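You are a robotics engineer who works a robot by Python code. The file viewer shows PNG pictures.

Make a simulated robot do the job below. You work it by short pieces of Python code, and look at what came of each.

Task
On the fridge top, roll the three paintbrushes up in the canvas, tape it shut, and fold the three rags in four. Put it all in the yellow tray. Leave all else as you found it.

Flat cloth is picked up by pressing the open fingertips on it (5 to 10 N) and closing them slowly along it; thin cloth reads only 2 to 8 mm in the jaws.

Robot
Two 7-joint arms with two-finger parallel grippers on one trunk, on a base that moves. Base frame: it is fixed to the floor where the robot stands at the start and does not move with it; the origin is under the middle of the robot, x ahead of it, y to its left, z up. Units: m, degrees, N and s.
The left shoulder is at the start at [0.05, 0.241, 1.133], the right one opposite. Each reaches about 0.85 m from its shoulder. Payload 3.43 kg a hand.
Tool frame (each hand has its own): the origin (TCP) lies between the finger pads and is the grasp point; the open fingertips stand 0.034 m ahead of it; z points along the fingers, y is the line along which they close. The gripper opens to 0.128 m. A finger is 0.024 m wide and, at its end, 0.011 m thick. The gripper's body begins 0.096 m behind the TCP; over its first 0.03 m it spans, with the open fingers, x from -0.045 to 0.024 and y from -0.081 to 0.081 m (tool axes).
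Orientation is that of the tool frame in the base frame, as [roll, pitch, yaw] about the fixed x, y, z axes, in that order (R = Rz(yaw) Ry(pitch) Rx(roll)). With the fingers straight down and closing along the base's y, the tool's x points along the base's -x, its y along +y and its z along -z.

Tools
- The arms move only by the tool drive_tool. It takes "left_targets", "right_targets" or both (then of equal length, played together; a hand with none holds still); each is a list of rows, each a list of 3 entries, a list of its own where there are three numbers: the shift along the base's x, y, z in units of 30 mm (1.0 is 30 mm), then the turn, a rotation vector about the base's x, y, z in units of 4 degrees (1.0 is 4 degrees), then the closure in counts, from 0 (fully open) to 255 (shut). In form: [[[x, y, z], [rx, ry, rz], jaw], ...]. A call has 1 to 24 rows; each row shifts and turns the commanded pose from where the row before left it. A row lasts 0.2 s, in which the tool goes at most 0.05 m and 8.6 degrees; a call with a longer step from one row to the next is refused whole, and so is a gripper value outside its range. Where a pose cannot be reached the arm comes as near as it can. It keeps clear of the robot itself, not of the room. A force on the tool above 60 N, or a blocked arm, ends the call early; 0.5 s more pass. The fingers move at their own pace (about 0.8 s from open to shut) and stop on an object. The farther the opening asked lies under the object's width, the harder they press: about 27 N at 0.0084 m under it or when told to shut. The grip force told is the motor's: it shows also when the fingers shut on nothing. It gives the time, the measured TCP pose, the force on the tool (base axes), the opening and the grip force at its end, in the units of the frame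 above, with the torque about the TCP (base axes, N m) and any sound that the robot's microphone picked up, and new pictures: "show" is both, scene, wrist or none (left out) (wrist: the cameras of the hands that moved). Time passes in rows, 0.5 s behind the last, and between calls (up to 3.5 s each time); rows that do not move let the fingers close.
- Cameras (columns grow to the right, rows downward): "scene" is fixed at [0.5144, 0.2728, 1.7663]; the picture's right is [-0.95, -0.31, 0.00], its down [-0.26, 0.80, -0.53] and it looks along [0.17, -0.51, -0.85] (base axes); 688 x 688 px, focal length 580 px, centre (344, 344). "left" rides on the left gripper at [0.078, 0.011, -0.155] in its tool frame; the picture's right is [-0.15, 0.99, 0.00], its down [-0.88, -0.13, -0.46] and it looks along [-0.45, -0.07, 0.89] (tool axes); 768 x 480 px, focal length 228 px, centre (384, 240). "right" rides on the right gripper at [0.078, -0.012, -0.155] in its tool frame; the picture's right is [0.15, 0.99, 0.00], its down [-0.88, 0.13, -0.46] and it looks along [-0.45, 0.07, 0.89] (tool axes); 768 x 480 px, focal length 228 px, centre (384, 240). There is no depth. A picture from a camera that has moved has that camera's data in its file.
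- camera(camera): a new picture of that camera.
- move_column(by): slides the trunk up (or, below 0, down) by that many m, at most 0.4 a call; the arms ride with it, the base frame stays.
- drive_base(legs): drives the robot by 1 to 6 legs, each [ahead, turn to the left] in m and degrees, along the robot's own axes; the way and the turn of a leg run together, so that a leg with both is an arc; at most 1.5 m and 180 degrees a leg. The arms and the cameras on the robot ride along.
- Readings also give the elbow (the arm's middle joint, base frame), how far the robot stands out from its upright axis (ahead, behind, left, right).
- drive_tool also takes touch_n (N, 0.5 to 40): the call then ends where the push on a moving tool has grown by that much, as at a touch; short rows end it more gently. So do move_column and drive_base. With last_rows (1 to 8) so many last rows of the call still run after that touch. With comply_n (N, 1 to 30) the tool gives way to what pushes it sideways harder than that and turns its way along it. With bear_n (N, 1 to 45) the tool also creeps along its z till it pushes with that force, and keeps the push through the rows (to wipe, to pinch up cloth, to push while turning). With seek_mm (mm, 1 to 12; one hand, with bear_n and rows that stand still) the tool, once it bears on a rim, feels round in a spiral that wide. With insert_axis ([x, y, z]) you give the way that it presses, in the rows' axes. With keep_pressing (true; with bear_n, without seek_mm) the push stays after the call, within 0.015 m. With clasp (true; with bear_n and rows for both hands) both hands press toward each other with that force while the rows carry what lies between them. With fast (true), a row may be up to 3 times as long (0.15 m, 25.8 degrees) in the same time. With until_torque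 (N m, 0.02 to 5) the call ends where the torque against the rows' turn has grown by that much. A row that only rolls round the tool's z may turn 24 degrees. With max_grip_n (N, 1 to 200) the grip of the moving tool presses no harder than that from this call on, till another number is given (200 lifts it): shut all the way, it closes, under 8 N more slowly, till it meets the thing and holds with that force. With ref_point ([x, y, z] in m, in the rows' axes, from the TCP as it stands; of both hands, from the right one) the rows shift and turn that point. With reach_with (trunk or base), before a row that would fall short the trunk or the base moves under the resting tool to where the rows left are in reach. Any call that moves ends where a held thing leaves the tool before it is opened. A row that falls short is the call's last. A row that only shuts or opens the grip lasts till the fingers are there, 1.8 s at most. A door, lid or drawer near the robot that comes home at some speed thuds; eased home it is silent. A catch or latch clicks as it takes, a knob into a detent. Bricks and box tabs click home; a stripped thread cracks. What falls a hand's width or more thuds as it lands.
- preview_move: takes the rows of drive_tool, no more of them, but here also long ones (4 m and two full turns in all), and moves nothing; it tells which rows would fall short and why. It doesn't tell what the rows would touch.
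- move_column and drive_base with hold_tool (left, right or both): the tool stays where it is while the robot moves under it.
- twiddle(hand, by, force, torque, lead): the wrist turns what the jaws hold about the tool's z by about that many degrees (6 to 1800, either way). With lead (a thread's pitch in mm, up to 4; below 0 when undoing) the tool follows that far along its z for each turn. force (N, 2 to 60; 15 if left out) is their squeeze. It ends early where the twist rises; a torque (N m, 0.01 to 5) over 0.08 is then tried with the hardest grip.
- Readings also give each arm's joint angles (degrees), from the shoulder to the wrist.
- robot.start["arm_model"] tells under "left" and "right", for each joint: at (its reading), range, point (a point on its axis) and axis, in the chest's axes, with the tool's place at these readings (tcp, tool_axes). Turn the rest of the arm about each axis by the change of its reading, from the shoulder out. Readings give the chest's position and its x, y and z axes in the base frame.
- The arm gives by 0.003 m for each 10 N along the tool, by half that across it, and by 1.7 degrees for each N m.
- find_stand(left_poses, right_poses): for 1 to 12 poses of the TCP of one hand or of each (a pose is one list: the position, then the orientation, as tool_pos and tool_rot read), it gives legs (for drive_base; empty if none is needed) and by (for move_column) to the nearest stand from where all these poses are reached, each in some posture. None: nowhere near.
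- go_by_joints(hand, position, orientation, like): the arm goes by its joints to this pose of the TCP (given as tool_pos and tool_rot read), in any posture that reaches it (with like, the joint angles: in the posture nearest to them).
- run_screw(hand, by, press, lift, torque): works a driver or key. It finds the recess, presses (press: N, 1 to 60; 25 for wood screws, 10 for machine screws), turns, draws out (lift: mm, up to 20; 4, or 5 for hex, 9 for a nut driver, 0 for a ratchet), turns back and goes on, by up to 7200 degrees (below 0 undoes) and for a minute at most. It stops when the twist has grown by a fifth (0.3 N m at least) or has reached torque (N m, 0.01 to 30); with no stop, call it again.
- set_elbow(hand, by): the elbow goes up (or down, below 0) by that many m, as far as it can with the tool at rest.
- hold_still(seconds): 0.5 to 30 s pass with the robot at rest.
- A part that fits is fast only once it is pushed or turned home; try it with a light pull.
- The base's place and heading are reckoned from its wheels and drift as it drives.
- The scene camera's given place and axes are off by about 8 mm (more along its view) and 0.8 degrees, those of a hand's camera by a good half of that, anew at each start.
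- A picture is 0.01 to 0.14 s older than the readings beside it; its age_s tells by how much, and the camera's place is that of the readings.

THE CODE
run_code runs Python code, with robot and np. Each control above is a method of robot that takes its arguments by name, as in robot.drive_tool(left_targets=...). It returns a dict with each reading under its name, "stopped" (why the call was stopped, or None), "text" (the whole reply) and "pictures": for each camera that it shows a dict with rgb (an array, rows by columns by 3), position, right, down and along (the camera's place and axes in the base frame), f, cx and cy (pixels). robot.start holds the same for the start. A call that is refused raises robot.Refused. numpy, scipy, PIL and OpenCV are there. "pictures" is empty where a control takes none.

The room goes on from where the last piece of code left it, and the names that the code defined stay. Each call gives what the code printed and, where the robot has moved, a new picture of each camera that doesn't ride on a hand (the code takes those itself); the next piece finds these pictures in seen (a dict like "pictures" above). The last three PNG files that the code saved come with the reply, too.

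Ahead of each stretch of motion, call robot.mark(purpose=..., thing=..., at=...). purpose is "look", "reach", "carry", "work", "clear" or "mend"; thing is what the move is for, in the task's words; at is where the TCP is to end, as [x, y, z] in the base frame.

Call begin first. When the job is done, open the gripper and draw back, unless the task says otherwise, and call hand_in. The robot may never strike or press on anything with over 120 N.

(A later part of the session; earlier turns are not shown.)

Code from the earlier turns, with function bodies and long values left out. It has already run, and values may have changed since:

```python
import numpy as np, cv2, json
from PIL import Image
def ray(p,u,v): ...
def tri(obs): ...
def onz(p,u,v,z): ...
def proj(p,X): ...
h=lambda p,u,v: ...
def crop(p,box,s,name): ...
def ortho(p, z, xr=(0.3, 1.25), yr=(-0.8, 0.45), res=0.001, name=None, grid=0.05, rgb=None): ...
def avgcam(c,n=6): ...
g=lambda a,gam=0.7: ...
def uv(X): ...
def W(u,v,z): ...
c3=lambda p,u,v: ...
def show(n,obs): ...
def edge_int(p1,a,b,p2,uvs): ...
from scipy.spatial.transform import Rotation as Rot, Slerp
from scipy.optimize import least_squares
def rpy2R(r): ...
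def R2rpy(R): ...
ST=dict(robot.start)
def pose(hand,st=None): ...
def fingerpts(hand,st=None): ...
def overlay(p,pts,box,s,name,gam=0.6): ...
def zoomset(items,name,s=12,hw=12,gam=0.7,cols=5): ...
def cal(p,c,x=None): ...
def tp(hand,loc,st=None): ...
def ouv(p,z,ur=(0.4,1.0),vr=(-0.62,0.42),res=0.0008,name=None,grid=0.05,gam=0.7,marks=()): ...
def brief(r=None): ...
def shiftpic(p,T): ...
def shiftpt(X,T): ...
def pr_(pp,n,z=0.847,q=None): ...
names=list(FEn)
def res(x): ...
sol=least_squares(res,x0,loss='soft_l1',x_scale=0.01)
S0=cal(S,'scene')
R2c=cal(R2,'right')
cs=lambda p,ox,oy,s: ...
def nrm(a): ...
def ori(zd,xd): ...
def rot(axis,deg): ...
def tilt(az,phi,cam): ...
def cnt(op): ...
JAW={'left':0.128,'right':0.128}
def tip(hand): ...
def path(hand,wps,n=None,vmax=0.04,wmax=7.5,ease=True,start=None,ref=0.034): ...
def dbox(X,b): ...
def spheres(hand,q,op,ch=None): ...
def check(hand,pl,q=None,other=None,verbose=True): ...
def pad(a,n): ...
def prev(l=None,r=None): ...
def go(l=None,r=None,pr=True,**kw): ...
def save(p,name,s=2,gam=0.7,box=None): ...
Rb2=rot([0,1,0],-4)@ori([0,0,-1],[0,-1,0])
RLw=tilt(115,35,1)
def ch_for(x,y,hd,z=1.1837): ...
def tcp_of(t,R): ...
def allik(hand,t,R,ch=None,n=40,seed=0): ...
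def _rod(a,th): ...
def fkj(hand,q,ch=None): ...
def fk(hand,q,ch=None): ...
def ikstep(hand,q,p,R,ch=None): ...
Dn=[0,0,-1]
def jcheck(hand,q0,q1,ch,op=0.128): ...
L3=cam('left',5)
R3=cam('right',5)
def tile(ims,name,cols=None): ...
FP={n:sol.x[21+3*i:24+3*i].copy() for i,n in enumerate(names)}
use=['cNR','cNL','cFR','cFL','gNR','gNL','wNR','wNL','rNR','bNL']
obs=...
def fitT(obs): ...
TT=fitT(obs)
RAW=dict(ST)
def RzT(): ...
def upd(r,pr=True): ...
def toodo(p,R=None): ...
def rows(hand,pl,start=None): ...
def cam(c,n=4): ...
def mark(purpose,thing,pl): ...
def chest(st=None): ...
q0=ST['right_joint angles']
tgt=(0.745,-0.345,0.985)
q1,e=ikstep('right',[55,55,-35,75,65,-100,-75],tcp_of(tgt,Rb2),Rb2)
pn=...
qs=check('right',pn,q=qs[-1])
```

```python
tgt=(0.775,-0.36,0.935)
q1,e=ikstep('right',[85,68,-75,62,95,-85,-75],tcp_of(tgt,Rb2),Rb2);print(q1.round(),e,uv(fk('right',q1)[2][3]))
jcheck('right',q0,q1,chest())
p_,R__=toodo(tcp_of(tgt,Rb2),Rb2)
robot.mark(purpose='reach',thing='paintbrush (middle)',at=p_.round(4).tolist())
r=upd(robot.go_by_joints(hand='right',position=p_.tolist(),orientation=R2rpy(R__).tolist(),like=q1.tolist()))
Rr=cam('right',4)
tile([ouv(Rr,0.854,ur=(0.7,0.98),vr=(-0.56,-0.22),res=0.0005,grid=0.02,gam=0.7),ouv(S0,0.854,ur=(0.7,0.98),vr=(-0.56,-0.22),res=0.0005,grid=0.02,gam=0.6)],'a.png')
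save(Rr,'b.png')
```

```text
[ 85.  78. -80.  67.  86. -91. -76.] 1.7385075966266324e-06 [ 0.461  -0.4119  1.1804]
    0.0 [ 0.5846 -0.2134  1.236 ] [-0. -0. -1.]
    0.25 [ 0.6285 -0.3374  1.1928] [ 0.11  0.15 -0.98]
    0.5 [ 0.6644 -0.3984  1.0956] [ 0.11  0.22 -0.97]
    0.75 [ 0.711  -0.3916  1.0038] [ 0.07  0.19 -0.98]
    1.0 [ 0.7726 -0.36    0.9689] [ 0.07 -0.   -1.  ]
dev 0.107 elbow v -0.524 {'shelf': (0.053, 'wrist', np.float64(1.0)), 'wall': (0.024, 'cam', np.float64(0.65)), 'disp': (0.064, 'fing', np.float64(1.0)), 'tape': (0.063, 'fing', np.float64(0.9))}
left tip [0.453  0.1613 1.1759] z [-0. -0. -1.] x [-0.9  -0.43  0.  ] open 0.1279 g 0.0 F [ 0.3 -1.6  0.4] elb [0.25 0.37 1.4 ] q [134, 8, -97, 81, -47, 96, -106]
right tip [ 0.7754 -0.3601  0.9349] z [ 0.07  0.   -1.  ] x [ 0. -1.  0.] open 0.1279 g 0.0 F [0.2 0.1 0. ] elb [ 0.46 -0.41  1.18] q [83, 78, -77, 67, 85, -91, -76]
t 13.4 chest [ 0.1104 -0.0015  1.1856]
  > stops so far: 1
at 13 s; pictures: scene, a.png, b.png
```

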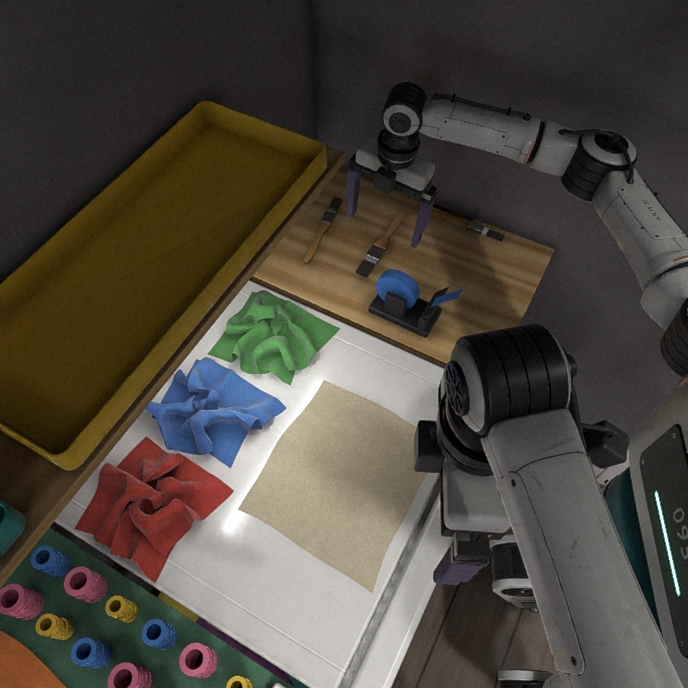

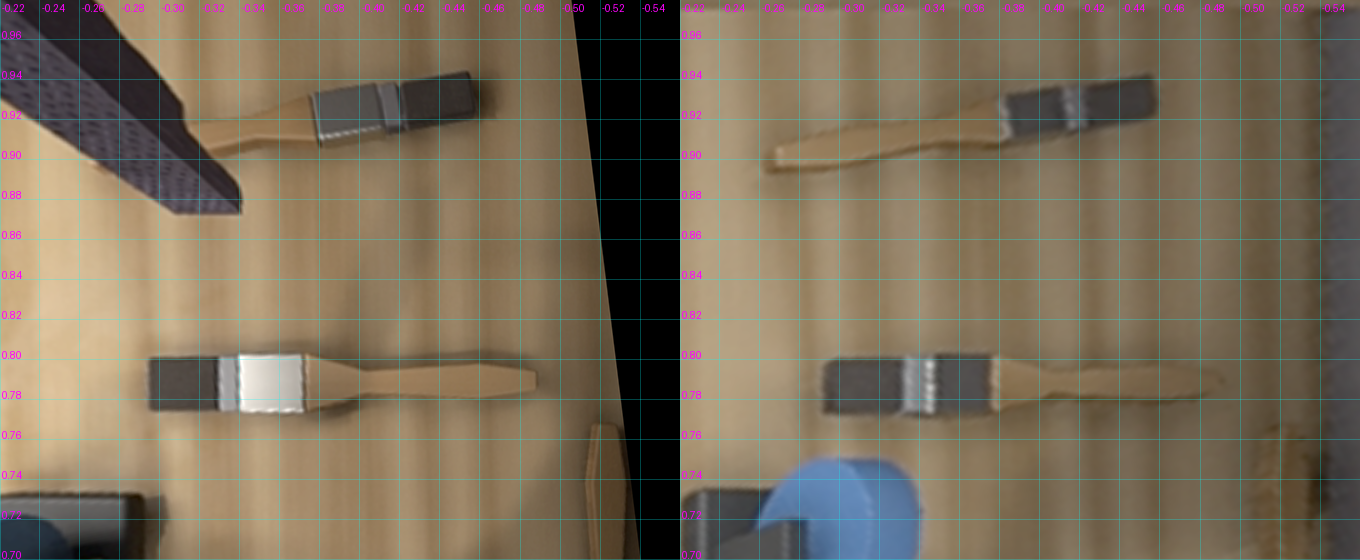

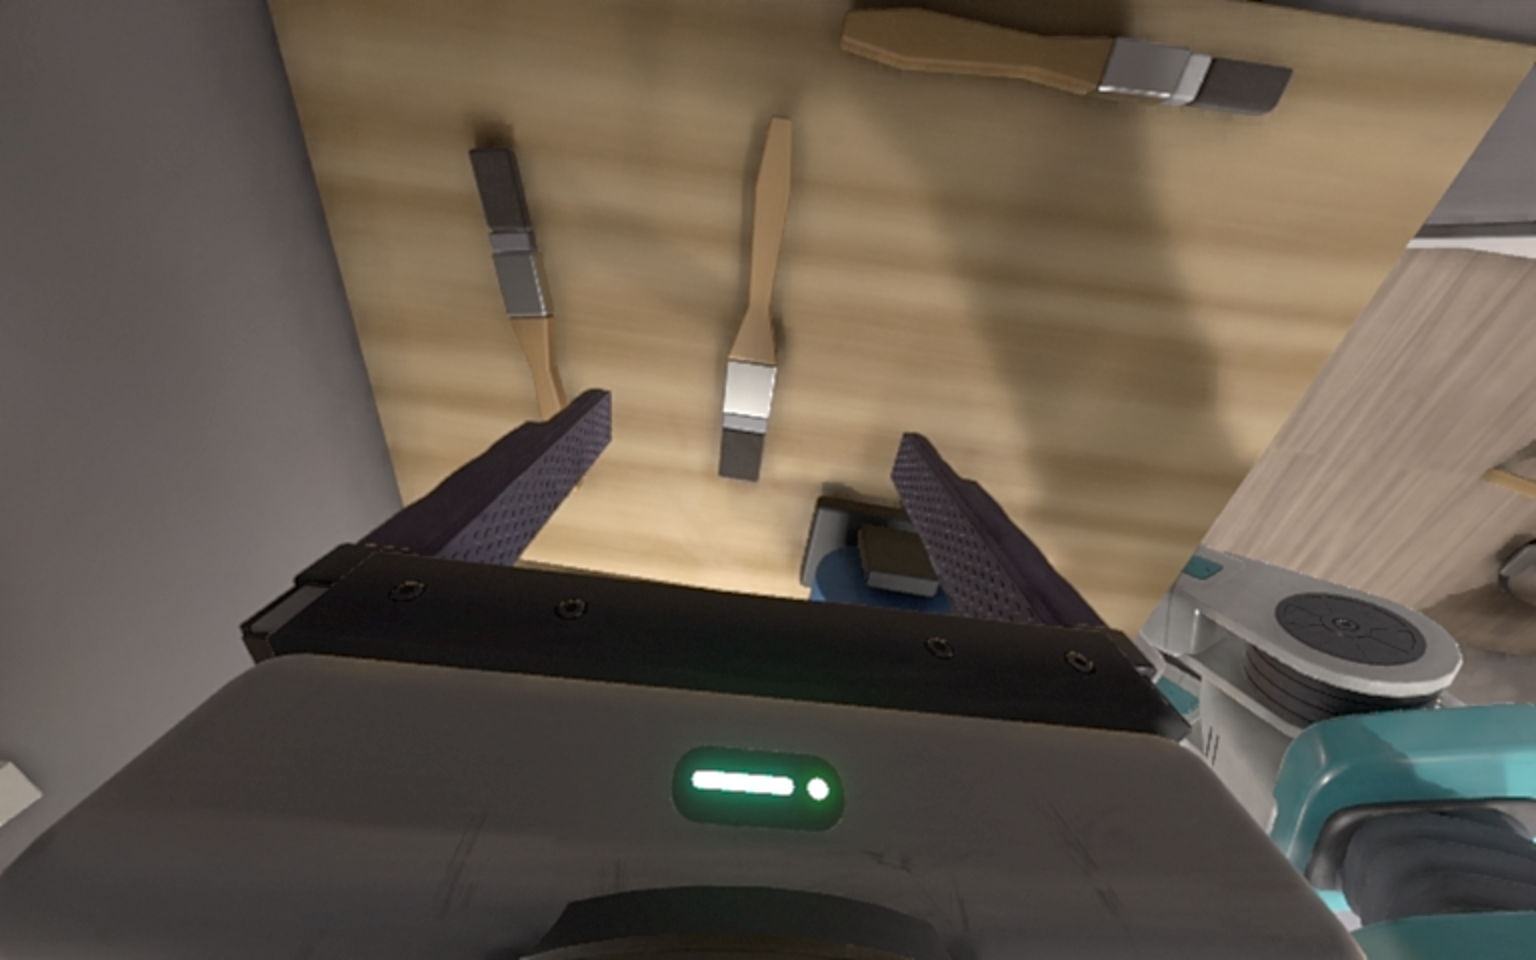

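```python
Rv=ori(Dn,[0,-1,0])
pl=path('right',[((0.787,-0.357,0.885),Rv,0.055),((0.788,-0.357,0.8475),Rv,0.05)],n=7)
pl+= [(pl[-1][0],pl[-1][1],0.0)]
check('right',pl)
mark('reach','paintbrush (middle)',pl)
r=go(r=pl)
Rr2=cam('right',3);save(Rr2,'a.png',s=3,box=(200,0,600,320))
```

```text
right 8 rows err 0.0001 q_end [74, 69, -80, 53, 88, -83, -82] elb [ 0.49 -0.38  1.15] wrist [ 0.79 -0.36  1.12]
   near: {'shelf': (0.038, 'wrist', 3), 'disp': (0.048, 'body', 7)}
left tip [0.4524 0.1618 1.1759] z [-0. -0. -1.] x [-0.9  -0.43  0.  ] open 0.1279 g 0.0 F [-0.1 -1.6  0.6] elb [0.25 0.37 1.4 ] q [134, 8, -97, 81, -47, 96, -106]
right tip [ 0.7873 -0.3562  0.85  ] z [ 0.  0. -1.] x [ 0. -1. -0.] open 0.029 g 26.6 F [-0.4  0.6  5.7] elb [ 0.49 -0.38  1.15] q [74, 69, -78, 53, 88, -84, -82]
t 15.8 chest [ 1.0980e-01 -1.0000e-03  1.1856e+00]
  > right joints allow a turn about the tool's z of: [250.0, -90.0]
  > stops so far: 1
at 16 s; pictures: scene, a.png
```

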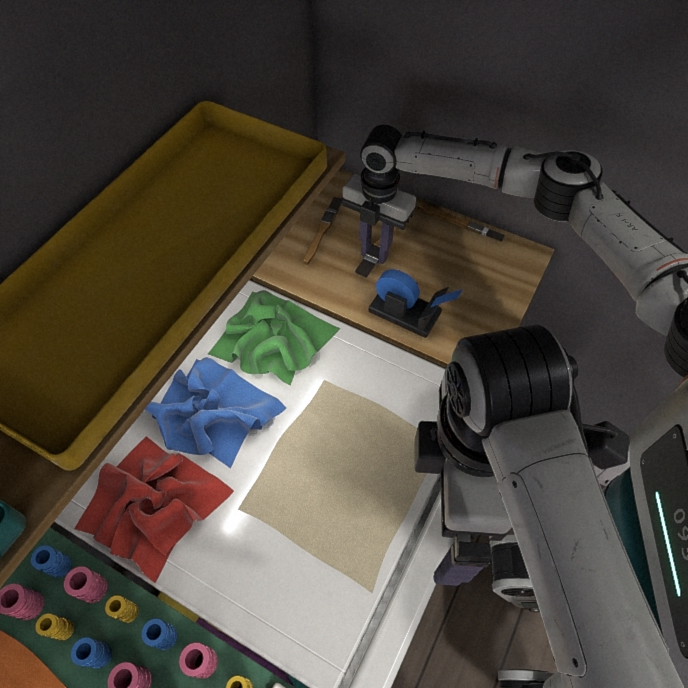

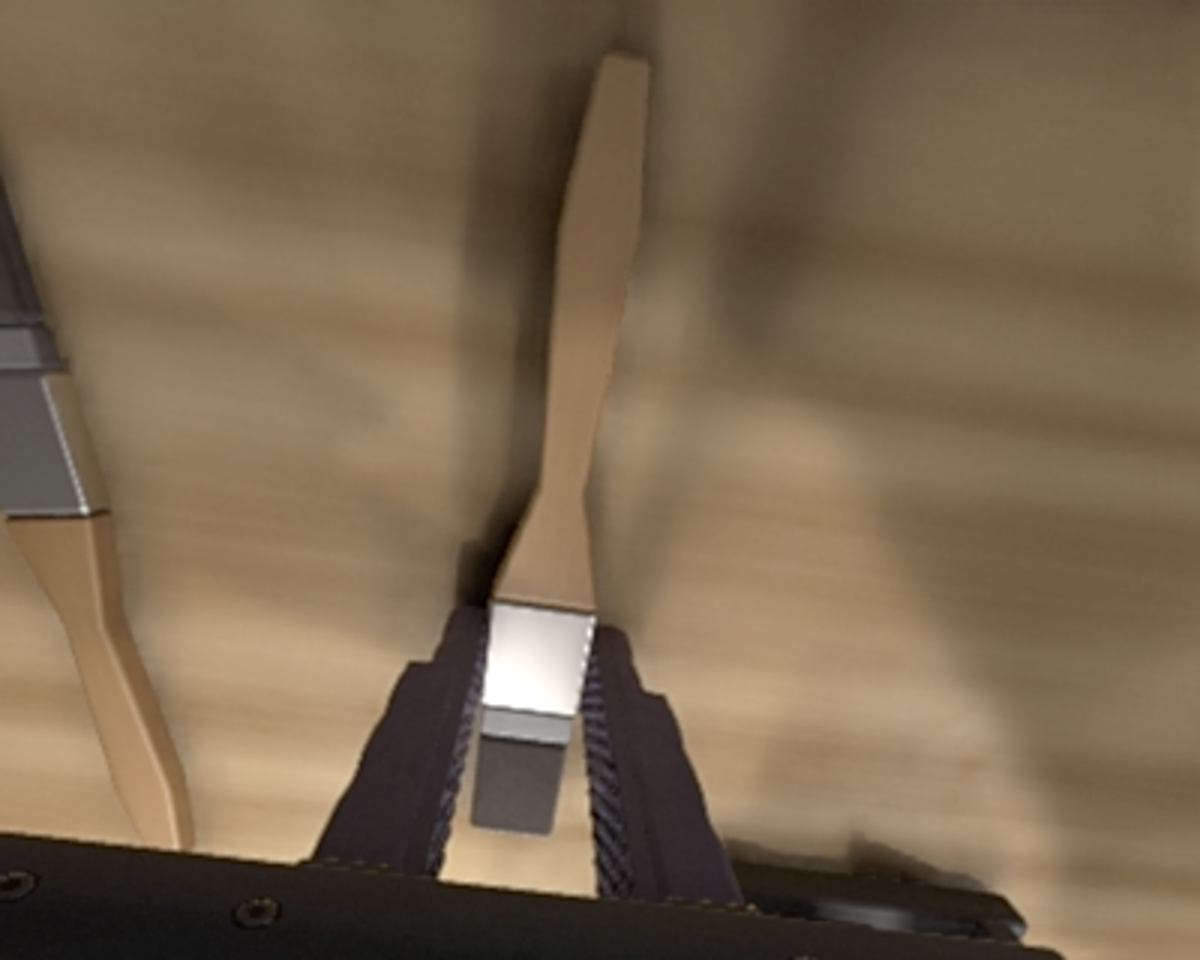

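```python
prr=path('right',[((0.765,-0.357,0.92),Rv),((0.715,-0.30,0.975),Rv),((0.68,-0.10,0.972),Rv),((0.635,0.085,0.91),Rv),((0.626,0.115,0.864),Rv)],n=20)
pll=path('left',[((0.55,0.37,1.05),RLw,0.04)],n=14)
check('right',prr);check('left',pll);prev(pll,prr)
mark('carry','paintbrush (middle)',prr)
r=go(l=pll,r=prr)
pl=path('right',[((0.626,0.115,0.848),Rv)],n=5,ease=False)
mark('carry','paintbrush (middle)',pl)
r=go(r=pl,touch_n=5)
Sx=cam('scene');Lx=cam('left');Rx=cam('right')
save(Lx,'a.png');save(Rx,'b.png')
```

```text
right 20 rows err 0.0002 q_end [77, 29, -81, 86, 79, -92, -9] elb [ 0.56 -0.18  1.13] wrist [0.63 0.12 1.13]
   near: {'shelf': (0.019, 'body', 5), 'traywall': (0.042, 'body', 7)}
left 14 rows err 0.0002 q_end [113, 39, -112, 75, -40, 71, -65] elb [0.18 0.52 1.28] wrist [0.48 0.51 1.27]
   near: {}
preview: every row is in reach
left tip [0.5509 0.3694 1.0499] z [ 0.24 -0.52 -0.82] x [ 0.35 -0.74  0.57] open 0.0396 g 0.0 F [-0.5 -1.1  1.9] elb [0.19 0.52 1.28] q [114, 39, -113, 74, -39, 71, -65]
right tip [0.6252 0.1146 0.8613] z [-0.01  0.   -1.  ] x [ 0. -1. -0.] open 0.029 g 27.2 F [ 0.8 -0.5  0.5] elb [ 0.56 -0.18  1.14] q [80, 29, -85, 86, 82, -89, -8]
t 20.2 chest [ 0.1104 -0.0014  1.1836]
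  > left joints allow a turn about the tool's z of: [110.0, -250.0]
  > right joints allow a turn about the tool's z of: [180.0, -160.0]
  > stops so far: 1
STOPPED stopped in row 5 (right hand): the force on the tool changed by as much as was asked; the commanded pose now lies on the row's line, as far along as the tool got
left tip [0.5508 0.3695 1.0498] z [ 0.24 -0.52 -0.82] x [ 0.35 -0.74  0.57] open 0.0396 g 0.0 F [-1.4 -0.9  2.4] elb [0.19 0.52 1.28] q [114, 39, -113, 74, -39, 71, -65]
right tip [0.6268 0.1151 0.8511] z [-0.   -0.01 -1.  ] x [-0.   -1.    0.01] open 0.029 g 27.2 F [ 0.6 -0.8  2.8] elb [ 0.56 -0.18  1.13] q [80, 28, -86, 85, 81, -89, -8]
t 22.0 chest [ 0.1103 -0.0015  1.1836]
  > right joints allow a turn about the tool's z of: [180.0, -160.0]
  > stops so far: 1
  > stopped in row 5 (right hand): the force on the tool changed by as much as was asked; the commanded pose now lies on the row's line, as far along as the tool got
at 22 s; pictures: scene, a.png, b.png
```

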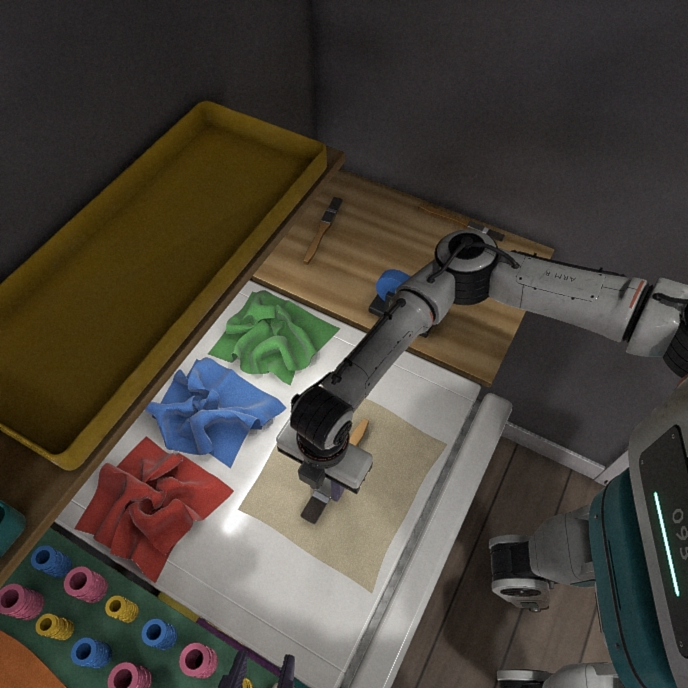

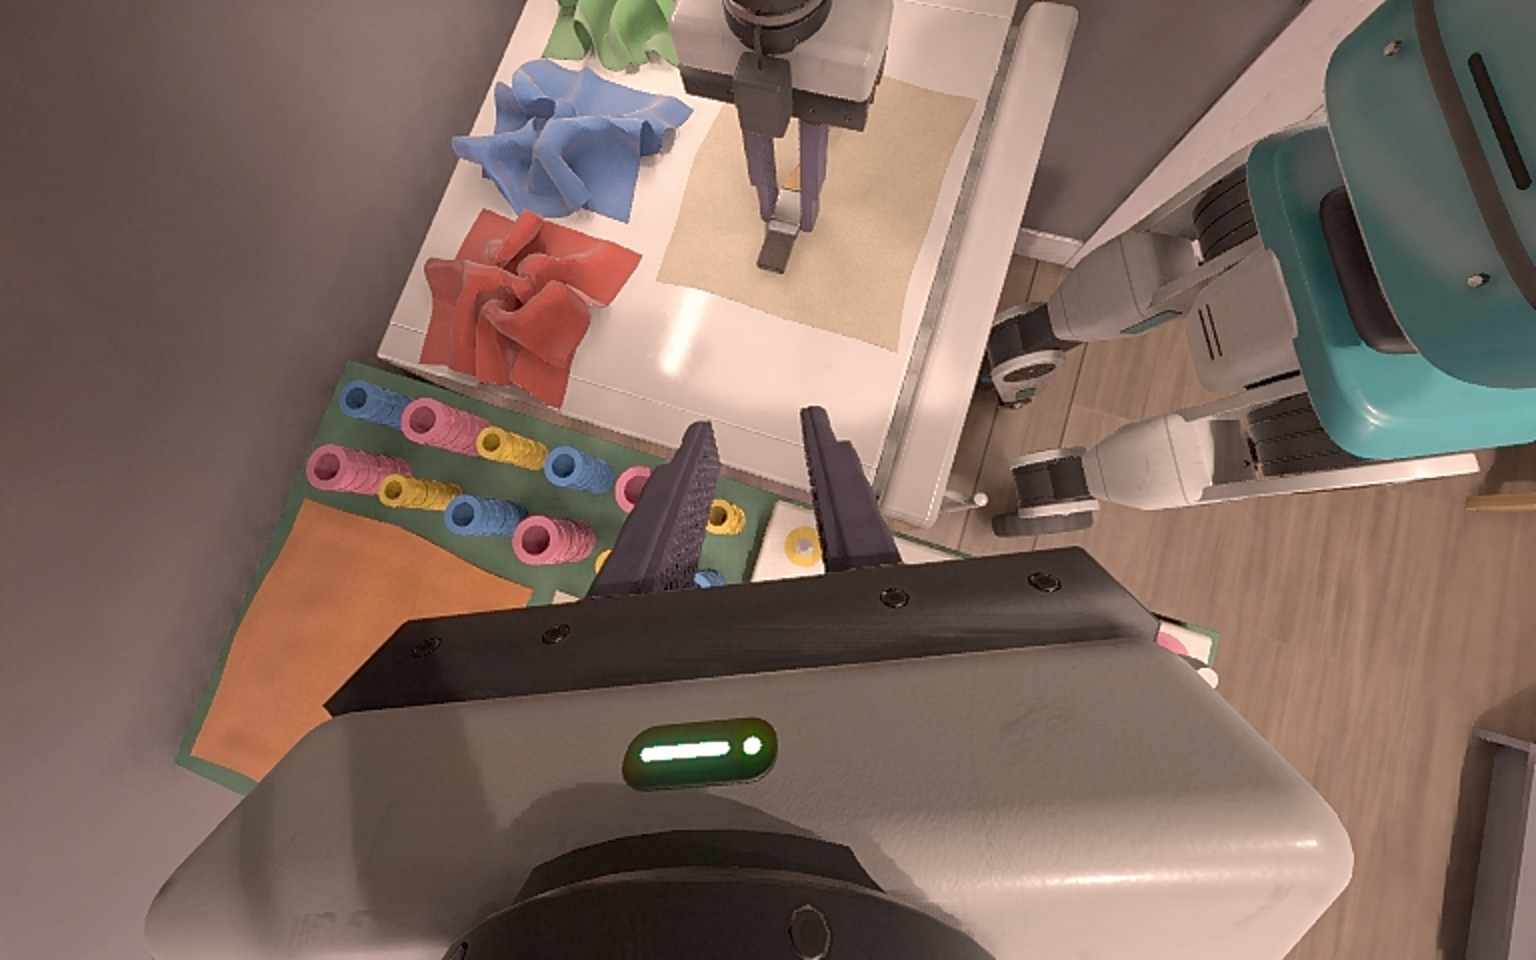

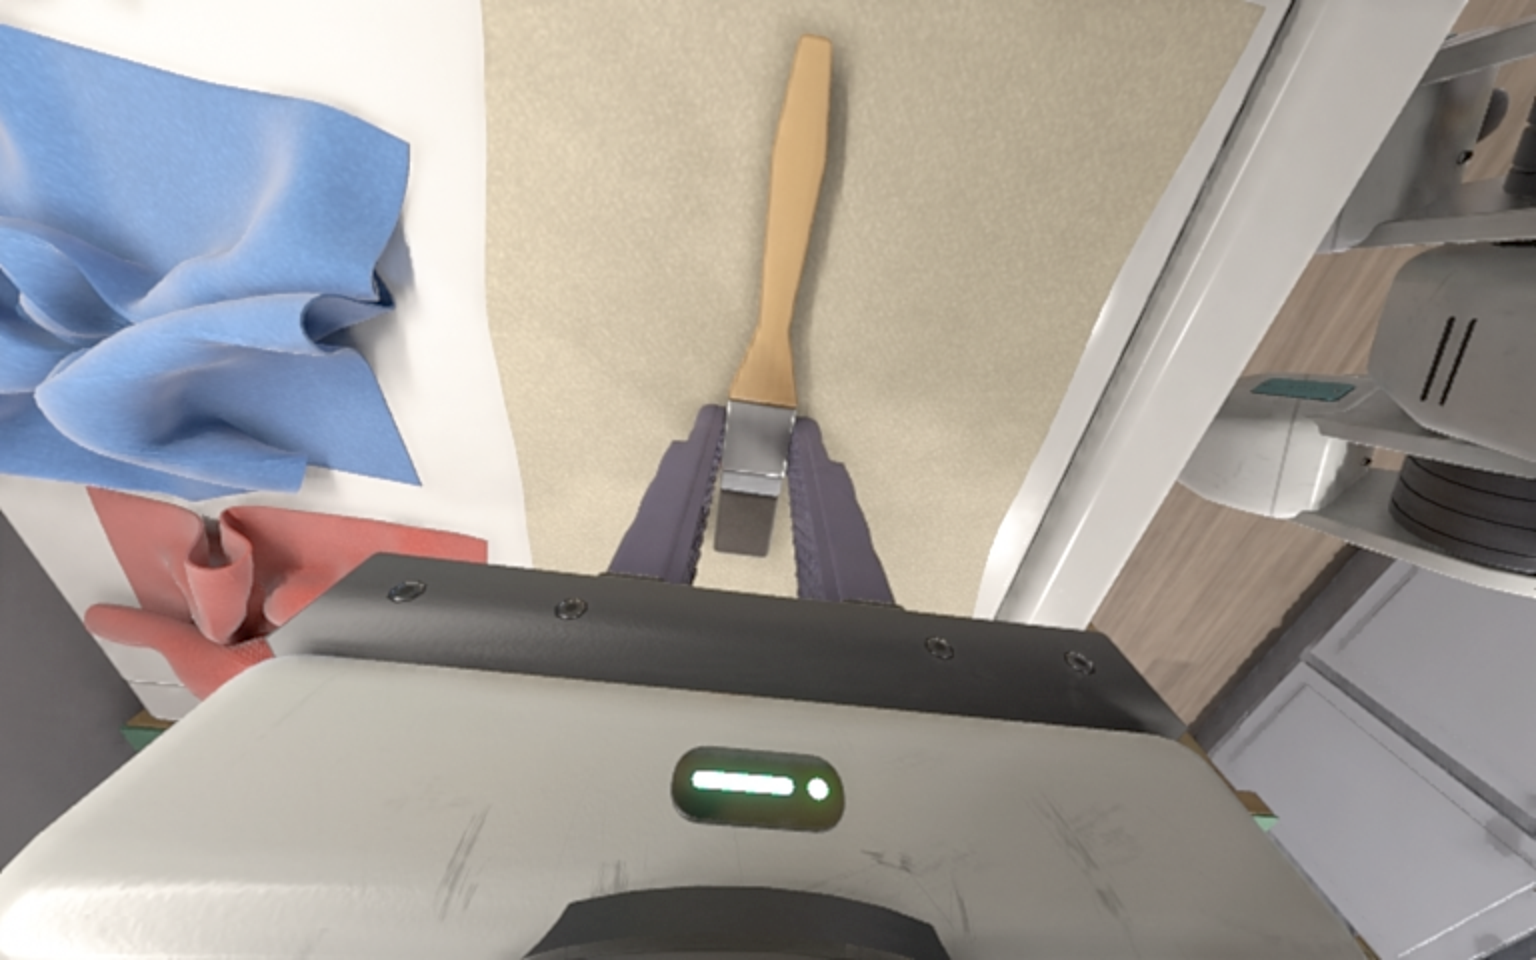

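```python
zoomset([(Lx,*proj(Lx,FP[n]),n) for n in['cNR','cNL','cFL','rNR','bNL']]+[(Rx,*proj(Rx,FP[n]),n) for n in['cNR','rNR','bNL']],'a.png',s=12,hw=10,cols=5)
save(Lx,'b.png',s=14,box=(365,75,425,145))
show('ferrule TL',[h(Rx,729,399),h(Lx,778,191)])
show('ferrule TR',[h(Rx,797,406),h(Lx,800,193)])
show('ferr low L',[h(Rx,724,472),h(Lx,769,221)])
show('ferr low R',[h(Rx,784,478),h(Lx,798,225)])
tile([ouv(Rr,0.857,ur=(0.54,0.8),vr=(-0.58,-0.46),res=0.0003,grid=0.01,gam=0.6),ouv(R2c,0.857,ur=(0.54,0.8),vr=(-0.58,-0.46),res=0.0003,grid=0.01,gam=0.6),ouv(S0,0.857,ur=(0.54,0.8),vr=(-0.58,-0.46),res=0.0003,grid=0.01,gam=0.6)],'c.png')
```

```text
ferrule TL [ 0.6499 -0.0194  0.8564] uv [0.6426 0.0994 0.8564] [0.0007, 0.0007]
ferrule TR [ 0.625  -0.0161  0.8604] uv [0.6175 0.0981 0.8604] [0.0038, 0.0038]
ferr low L [0.6542 0.0133 0.8578] uv [0.6408 0.1323 0.8578] [0.0004, 0.0004]
ferr low R [0.6269 0.0165 0.8594] uv [0.6134 0.1305 0.8594] [0.0003, 0.0003]
at 22 s; pictures: a.png, b.png, c.png
```

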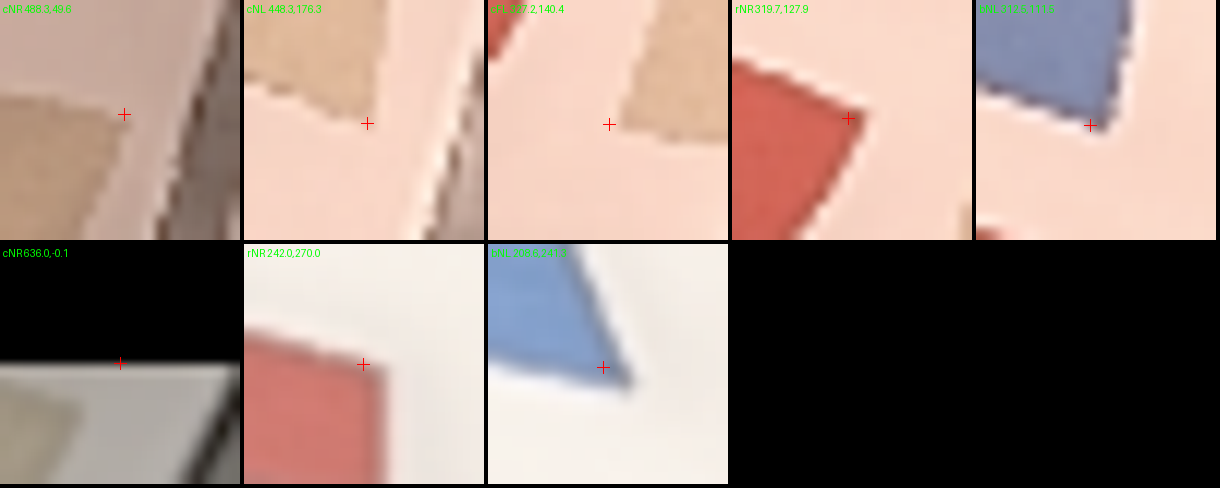

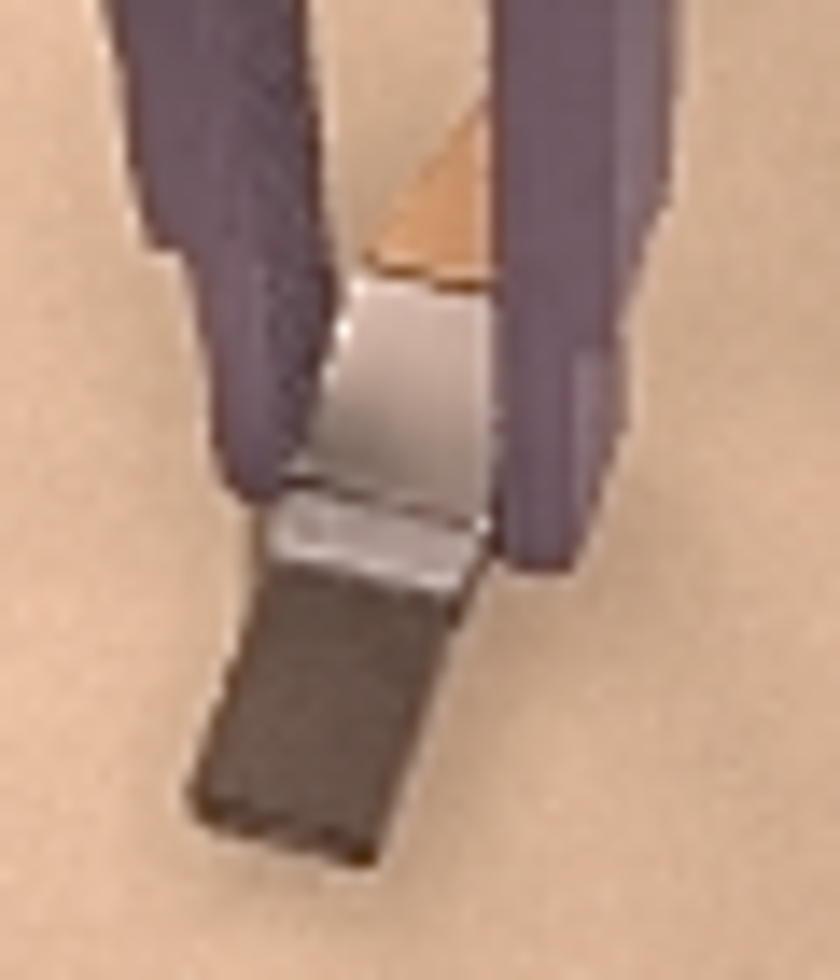

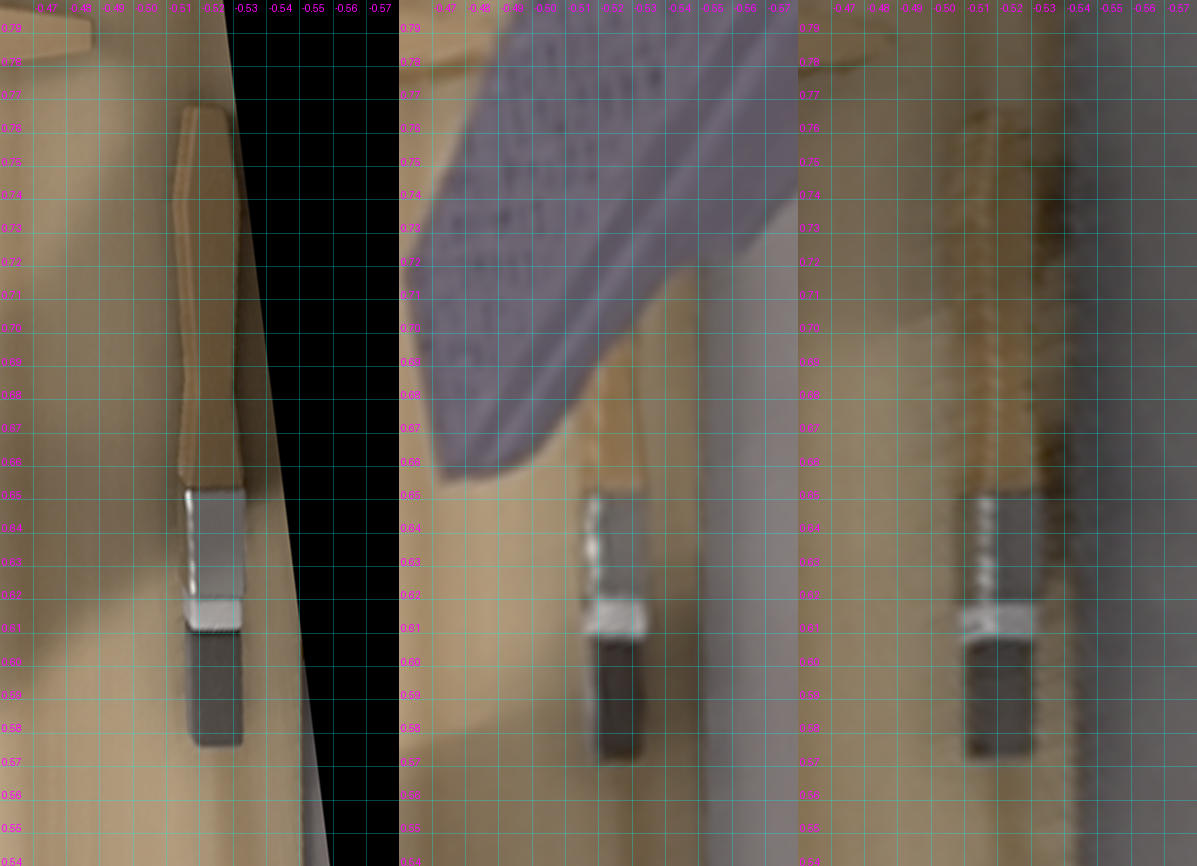

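```python
t_,R_now=tip('right')
Rn=ori(Dn,[-1,0,0]); Rdrag=rot([1,0,0],-26)@Rn; print(uv(Rdrag[:,2]))
p0,R0_=pose('right')
JAW['right']=0.029
pl=[(p0,R0_,0.045)]
JAW['right']=0.045
pl+=path('right',[((0.627,0.105,0.89),Rv,0.045)],n=2,ease=False)
mark('clear','paintbrush (middle)',pl)
Rmid=rot([0,0,1],-55)@Rv
pl2=path('right',[((0.63,-0.02,0.955),rot([0,0,1],-15)@Rv,0.03),((0.645,-0.27,0.99),Rmid,0.0),((0.652,-0.47,0.945),rot([1,0,0],-22)@Rn,0.0),((0.652,-0.531,0.893),Rdrag,0.0),((0.652,-0.534,0.872),Rdrag,0.0)],n=21,start=((0.627,0.105,0.89),Rv,0.045))
check('right',pl+pl2);prev(r=pl+pl2)
```

```text
[-0.     -0.4384 -0.8988]
right 24 rows err 0.0 q_end [81, 99, -95, 88, 67, -84, 19] elb [ 0.36 -0.47  1.19] wrist [ 0.65 -0.42  1.11]
   near: {'wall': (0.016, 'body', 23)}
preview: every row is in reach
at 22 s; pictures: scene
```

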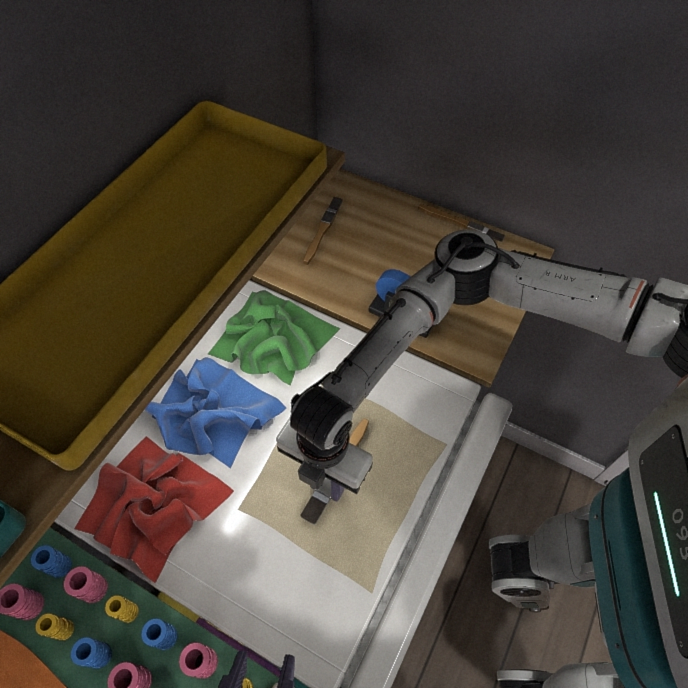

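```python
mark('clear','paintbrush (middle)',pl)
r=go(r=pl,pr=False)
pl2=path('right',[((0.63,-0.02,0.955),rot([0,0,1],-15)@Rv,0.03),((0.645,-0.27,0.99),Rmid,0.0),((0.652,-0.47,0.945),rot([1,0,0],-22)@Rn,0.0),((0.652,-0.528,0.897),Rdrag,0.0),((0.652,-0.533,0.875),Rdrag,0.0)],n=23)
mark('reach','paintbrush (by the wall)',pl2)
r=go(r=pl2)
Rx=cam('right');save(Rx,'a.png')
tile([ouv(Rx,0.858,ur=(0.54,0.8),vr=(-0.58,-0.46),res=0.0003,grid=0.01,gam=0.6),ouv(cam('scene'),0.858,ur=(0.54,0.8),vr=(-0.58,-0.46),res=0.0003,grid=0.01,gam=0.6)],'b.png')
```

```text
left tip [0.5508 0.3696 1.0497] z [ 0.24 -0.52 -0.82] x [ 0.35 -0.74  0.57] open 0.0396 g 0.1 F [-1.8 -0.   1.4] elb [0.19 0.52 1.28] q [114, 39, -113, 74, -39, 71, -65]
right tip [ 0.653  -0.533   0.8745] z [-0.   -0.43 -0.9 ] x [-1. -0.  0.] open 0.0 g 21.8 F [0.  0.  0.9] elb [ 0.37 -0.47  1.19] q [76, 99, -90, 88, 68, -83, 19]
t 28.5 chest [ 0.1104 -0.0014  1.1835]
  > right joints allow a turn about the tool's z of: [150.0, -190.0]
  > stops so far: 1
at 28 s; pictures: scene, a.png, b.png
```

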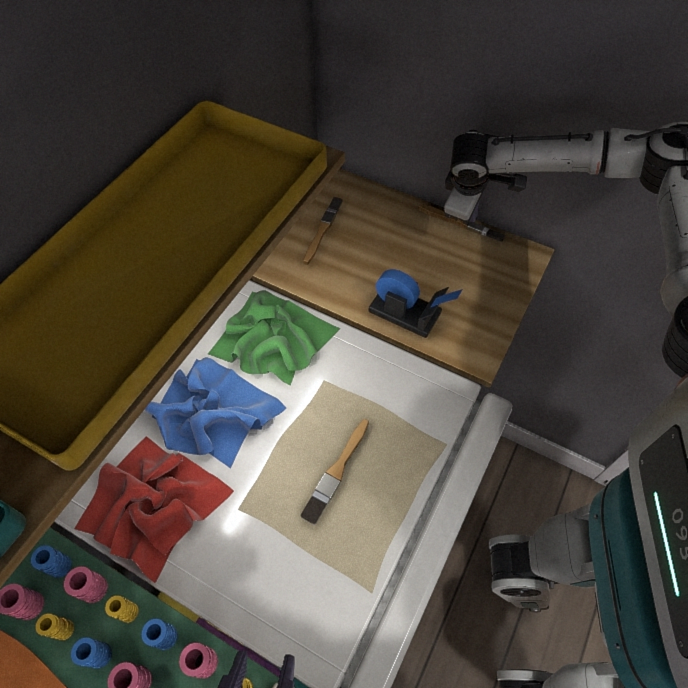

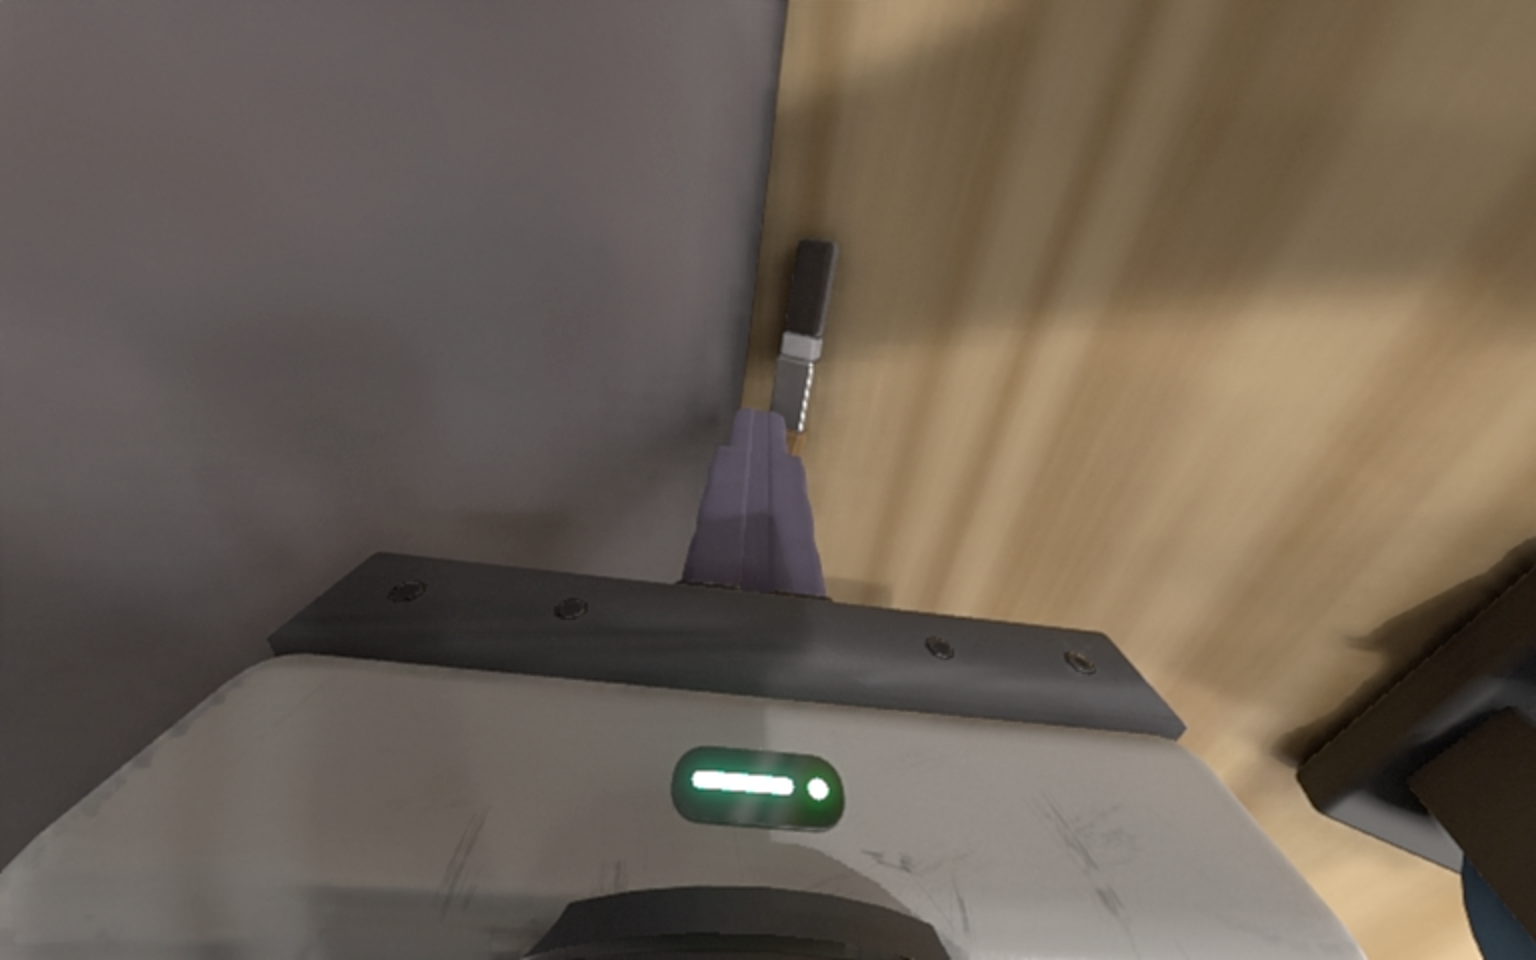

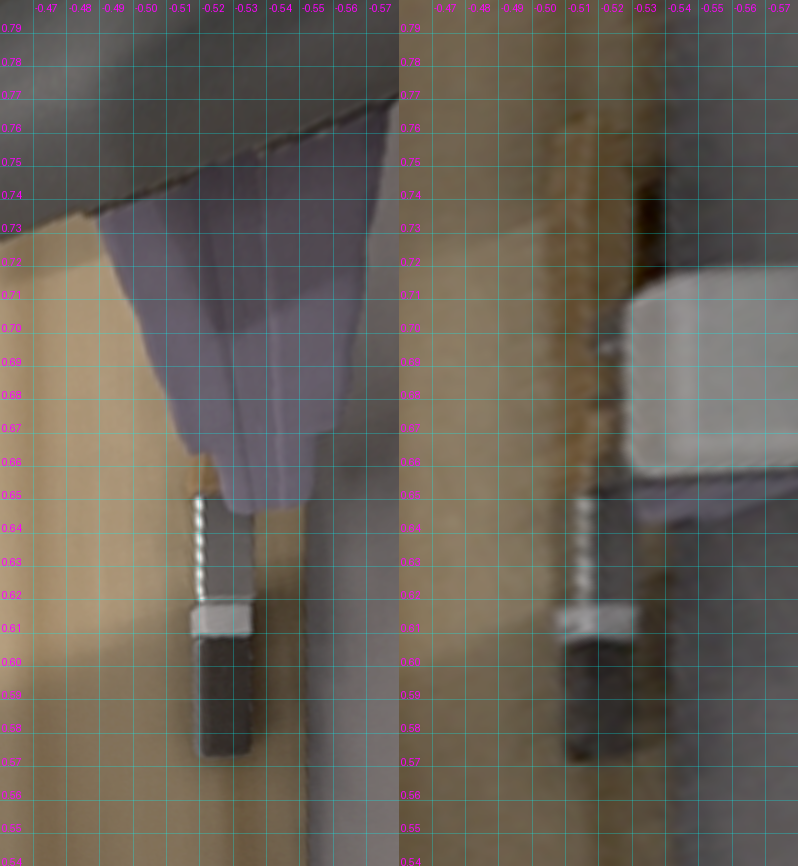

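```python
pl=path('right',[((0.650,-0.5365,0.866),Rdrag,0.0),((0.650,-0.5365,0.856),Rdrag,0.0)],n=6,ease=False)
mark('reach','paintbrush (by the wall)',pl)
r=go(r=pl,touch_n=5)
t_,_=tip('right')
if r['stopped']:
    z=t_[2]-0.0008
    pl=path('right',[((0.650,-0.465,z),Rdrag,0.0)],n=8)
    mark('work','paintbrush (by the wall)',pl)
    r=go(r=pl)
Rx=cam('right');save(Rx,'a.png')
tile([ouv(Rx,0.858,ur=(0.54,0.8),vr=(-0.58,-0.38),res=0.0003,grid=0.01,gam=0.6),ouv(cam('scene'),0.858,ur=(0.54,0.8),vr=(-0.58,-0.38),res=0.0003,grid=0.01,gam=0.6)],'b.png')
```

```text
STOPPED stopped in row 5 (right hand): the force on the tool changed by as much as was asked; the commanded pose now lies on the row's line, as far along as the tool got
left tip [0.5507 0.3696 1.0497] z [ 0.24 -0.52 -0.82] x [ 0.35 -0.74  0.57] open 0.0396 g 0.1 F [-2.2  1.2  2.1] elb [0.19 0.52 1.28] q [114, 39, -113, 74, -39, 71, -65]
right tip [ 0.6493 -0.5363  0.8665] z [ 0.   -0.44 -0.9 ] x [-1.    0.01 -0.  ] open 0.0 g 20.9 F [0.8 1.2 2.4] elb [ 0.36 -0.47  1.19] q [75, 99, -91, 88, 67, -82, 20]
t 30.0 chest [ 0.1103 -0.0014  1.1835]
  > right joints allow a turn about the tool's z of: [150.0, -190.0]
  > stops so far: 1
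  > stopped in row 5 (right hand): the force on the tool changed by as much as was asked; the commanded pose now lies on the row's line, as far along as the tool got
left tip [0.5507 0.3695 1.0499] z [ 0.24 -0.52 -0.82] x [ 0.35 -0.74  0.57] open 0.0396 g 0.1 F [-2.3  1.2  2.1] elb [0.19 0.52 1.28] q [114, 39, -113, 74, -39, 71, -65]
right tip [ 0.6502 -0.465   0.8655] z [-0.   -0.44 -0.9 ] x [-1.   -0.    0.01] open 0.0 g 20.7 F [0.8 2.  1.8] elb [ 0.38 -0.46  1.19] q [74, 95, -89, 97, 67, -88, 30]
t 32.0 chest [ 0.1103 -0.0014  1.1835]
  > right joints allow a turn about the tool's z of: [140.0, -200.0]
  > stops so far: 1
at 32 s; pictures: scene, a.png, b.png
```

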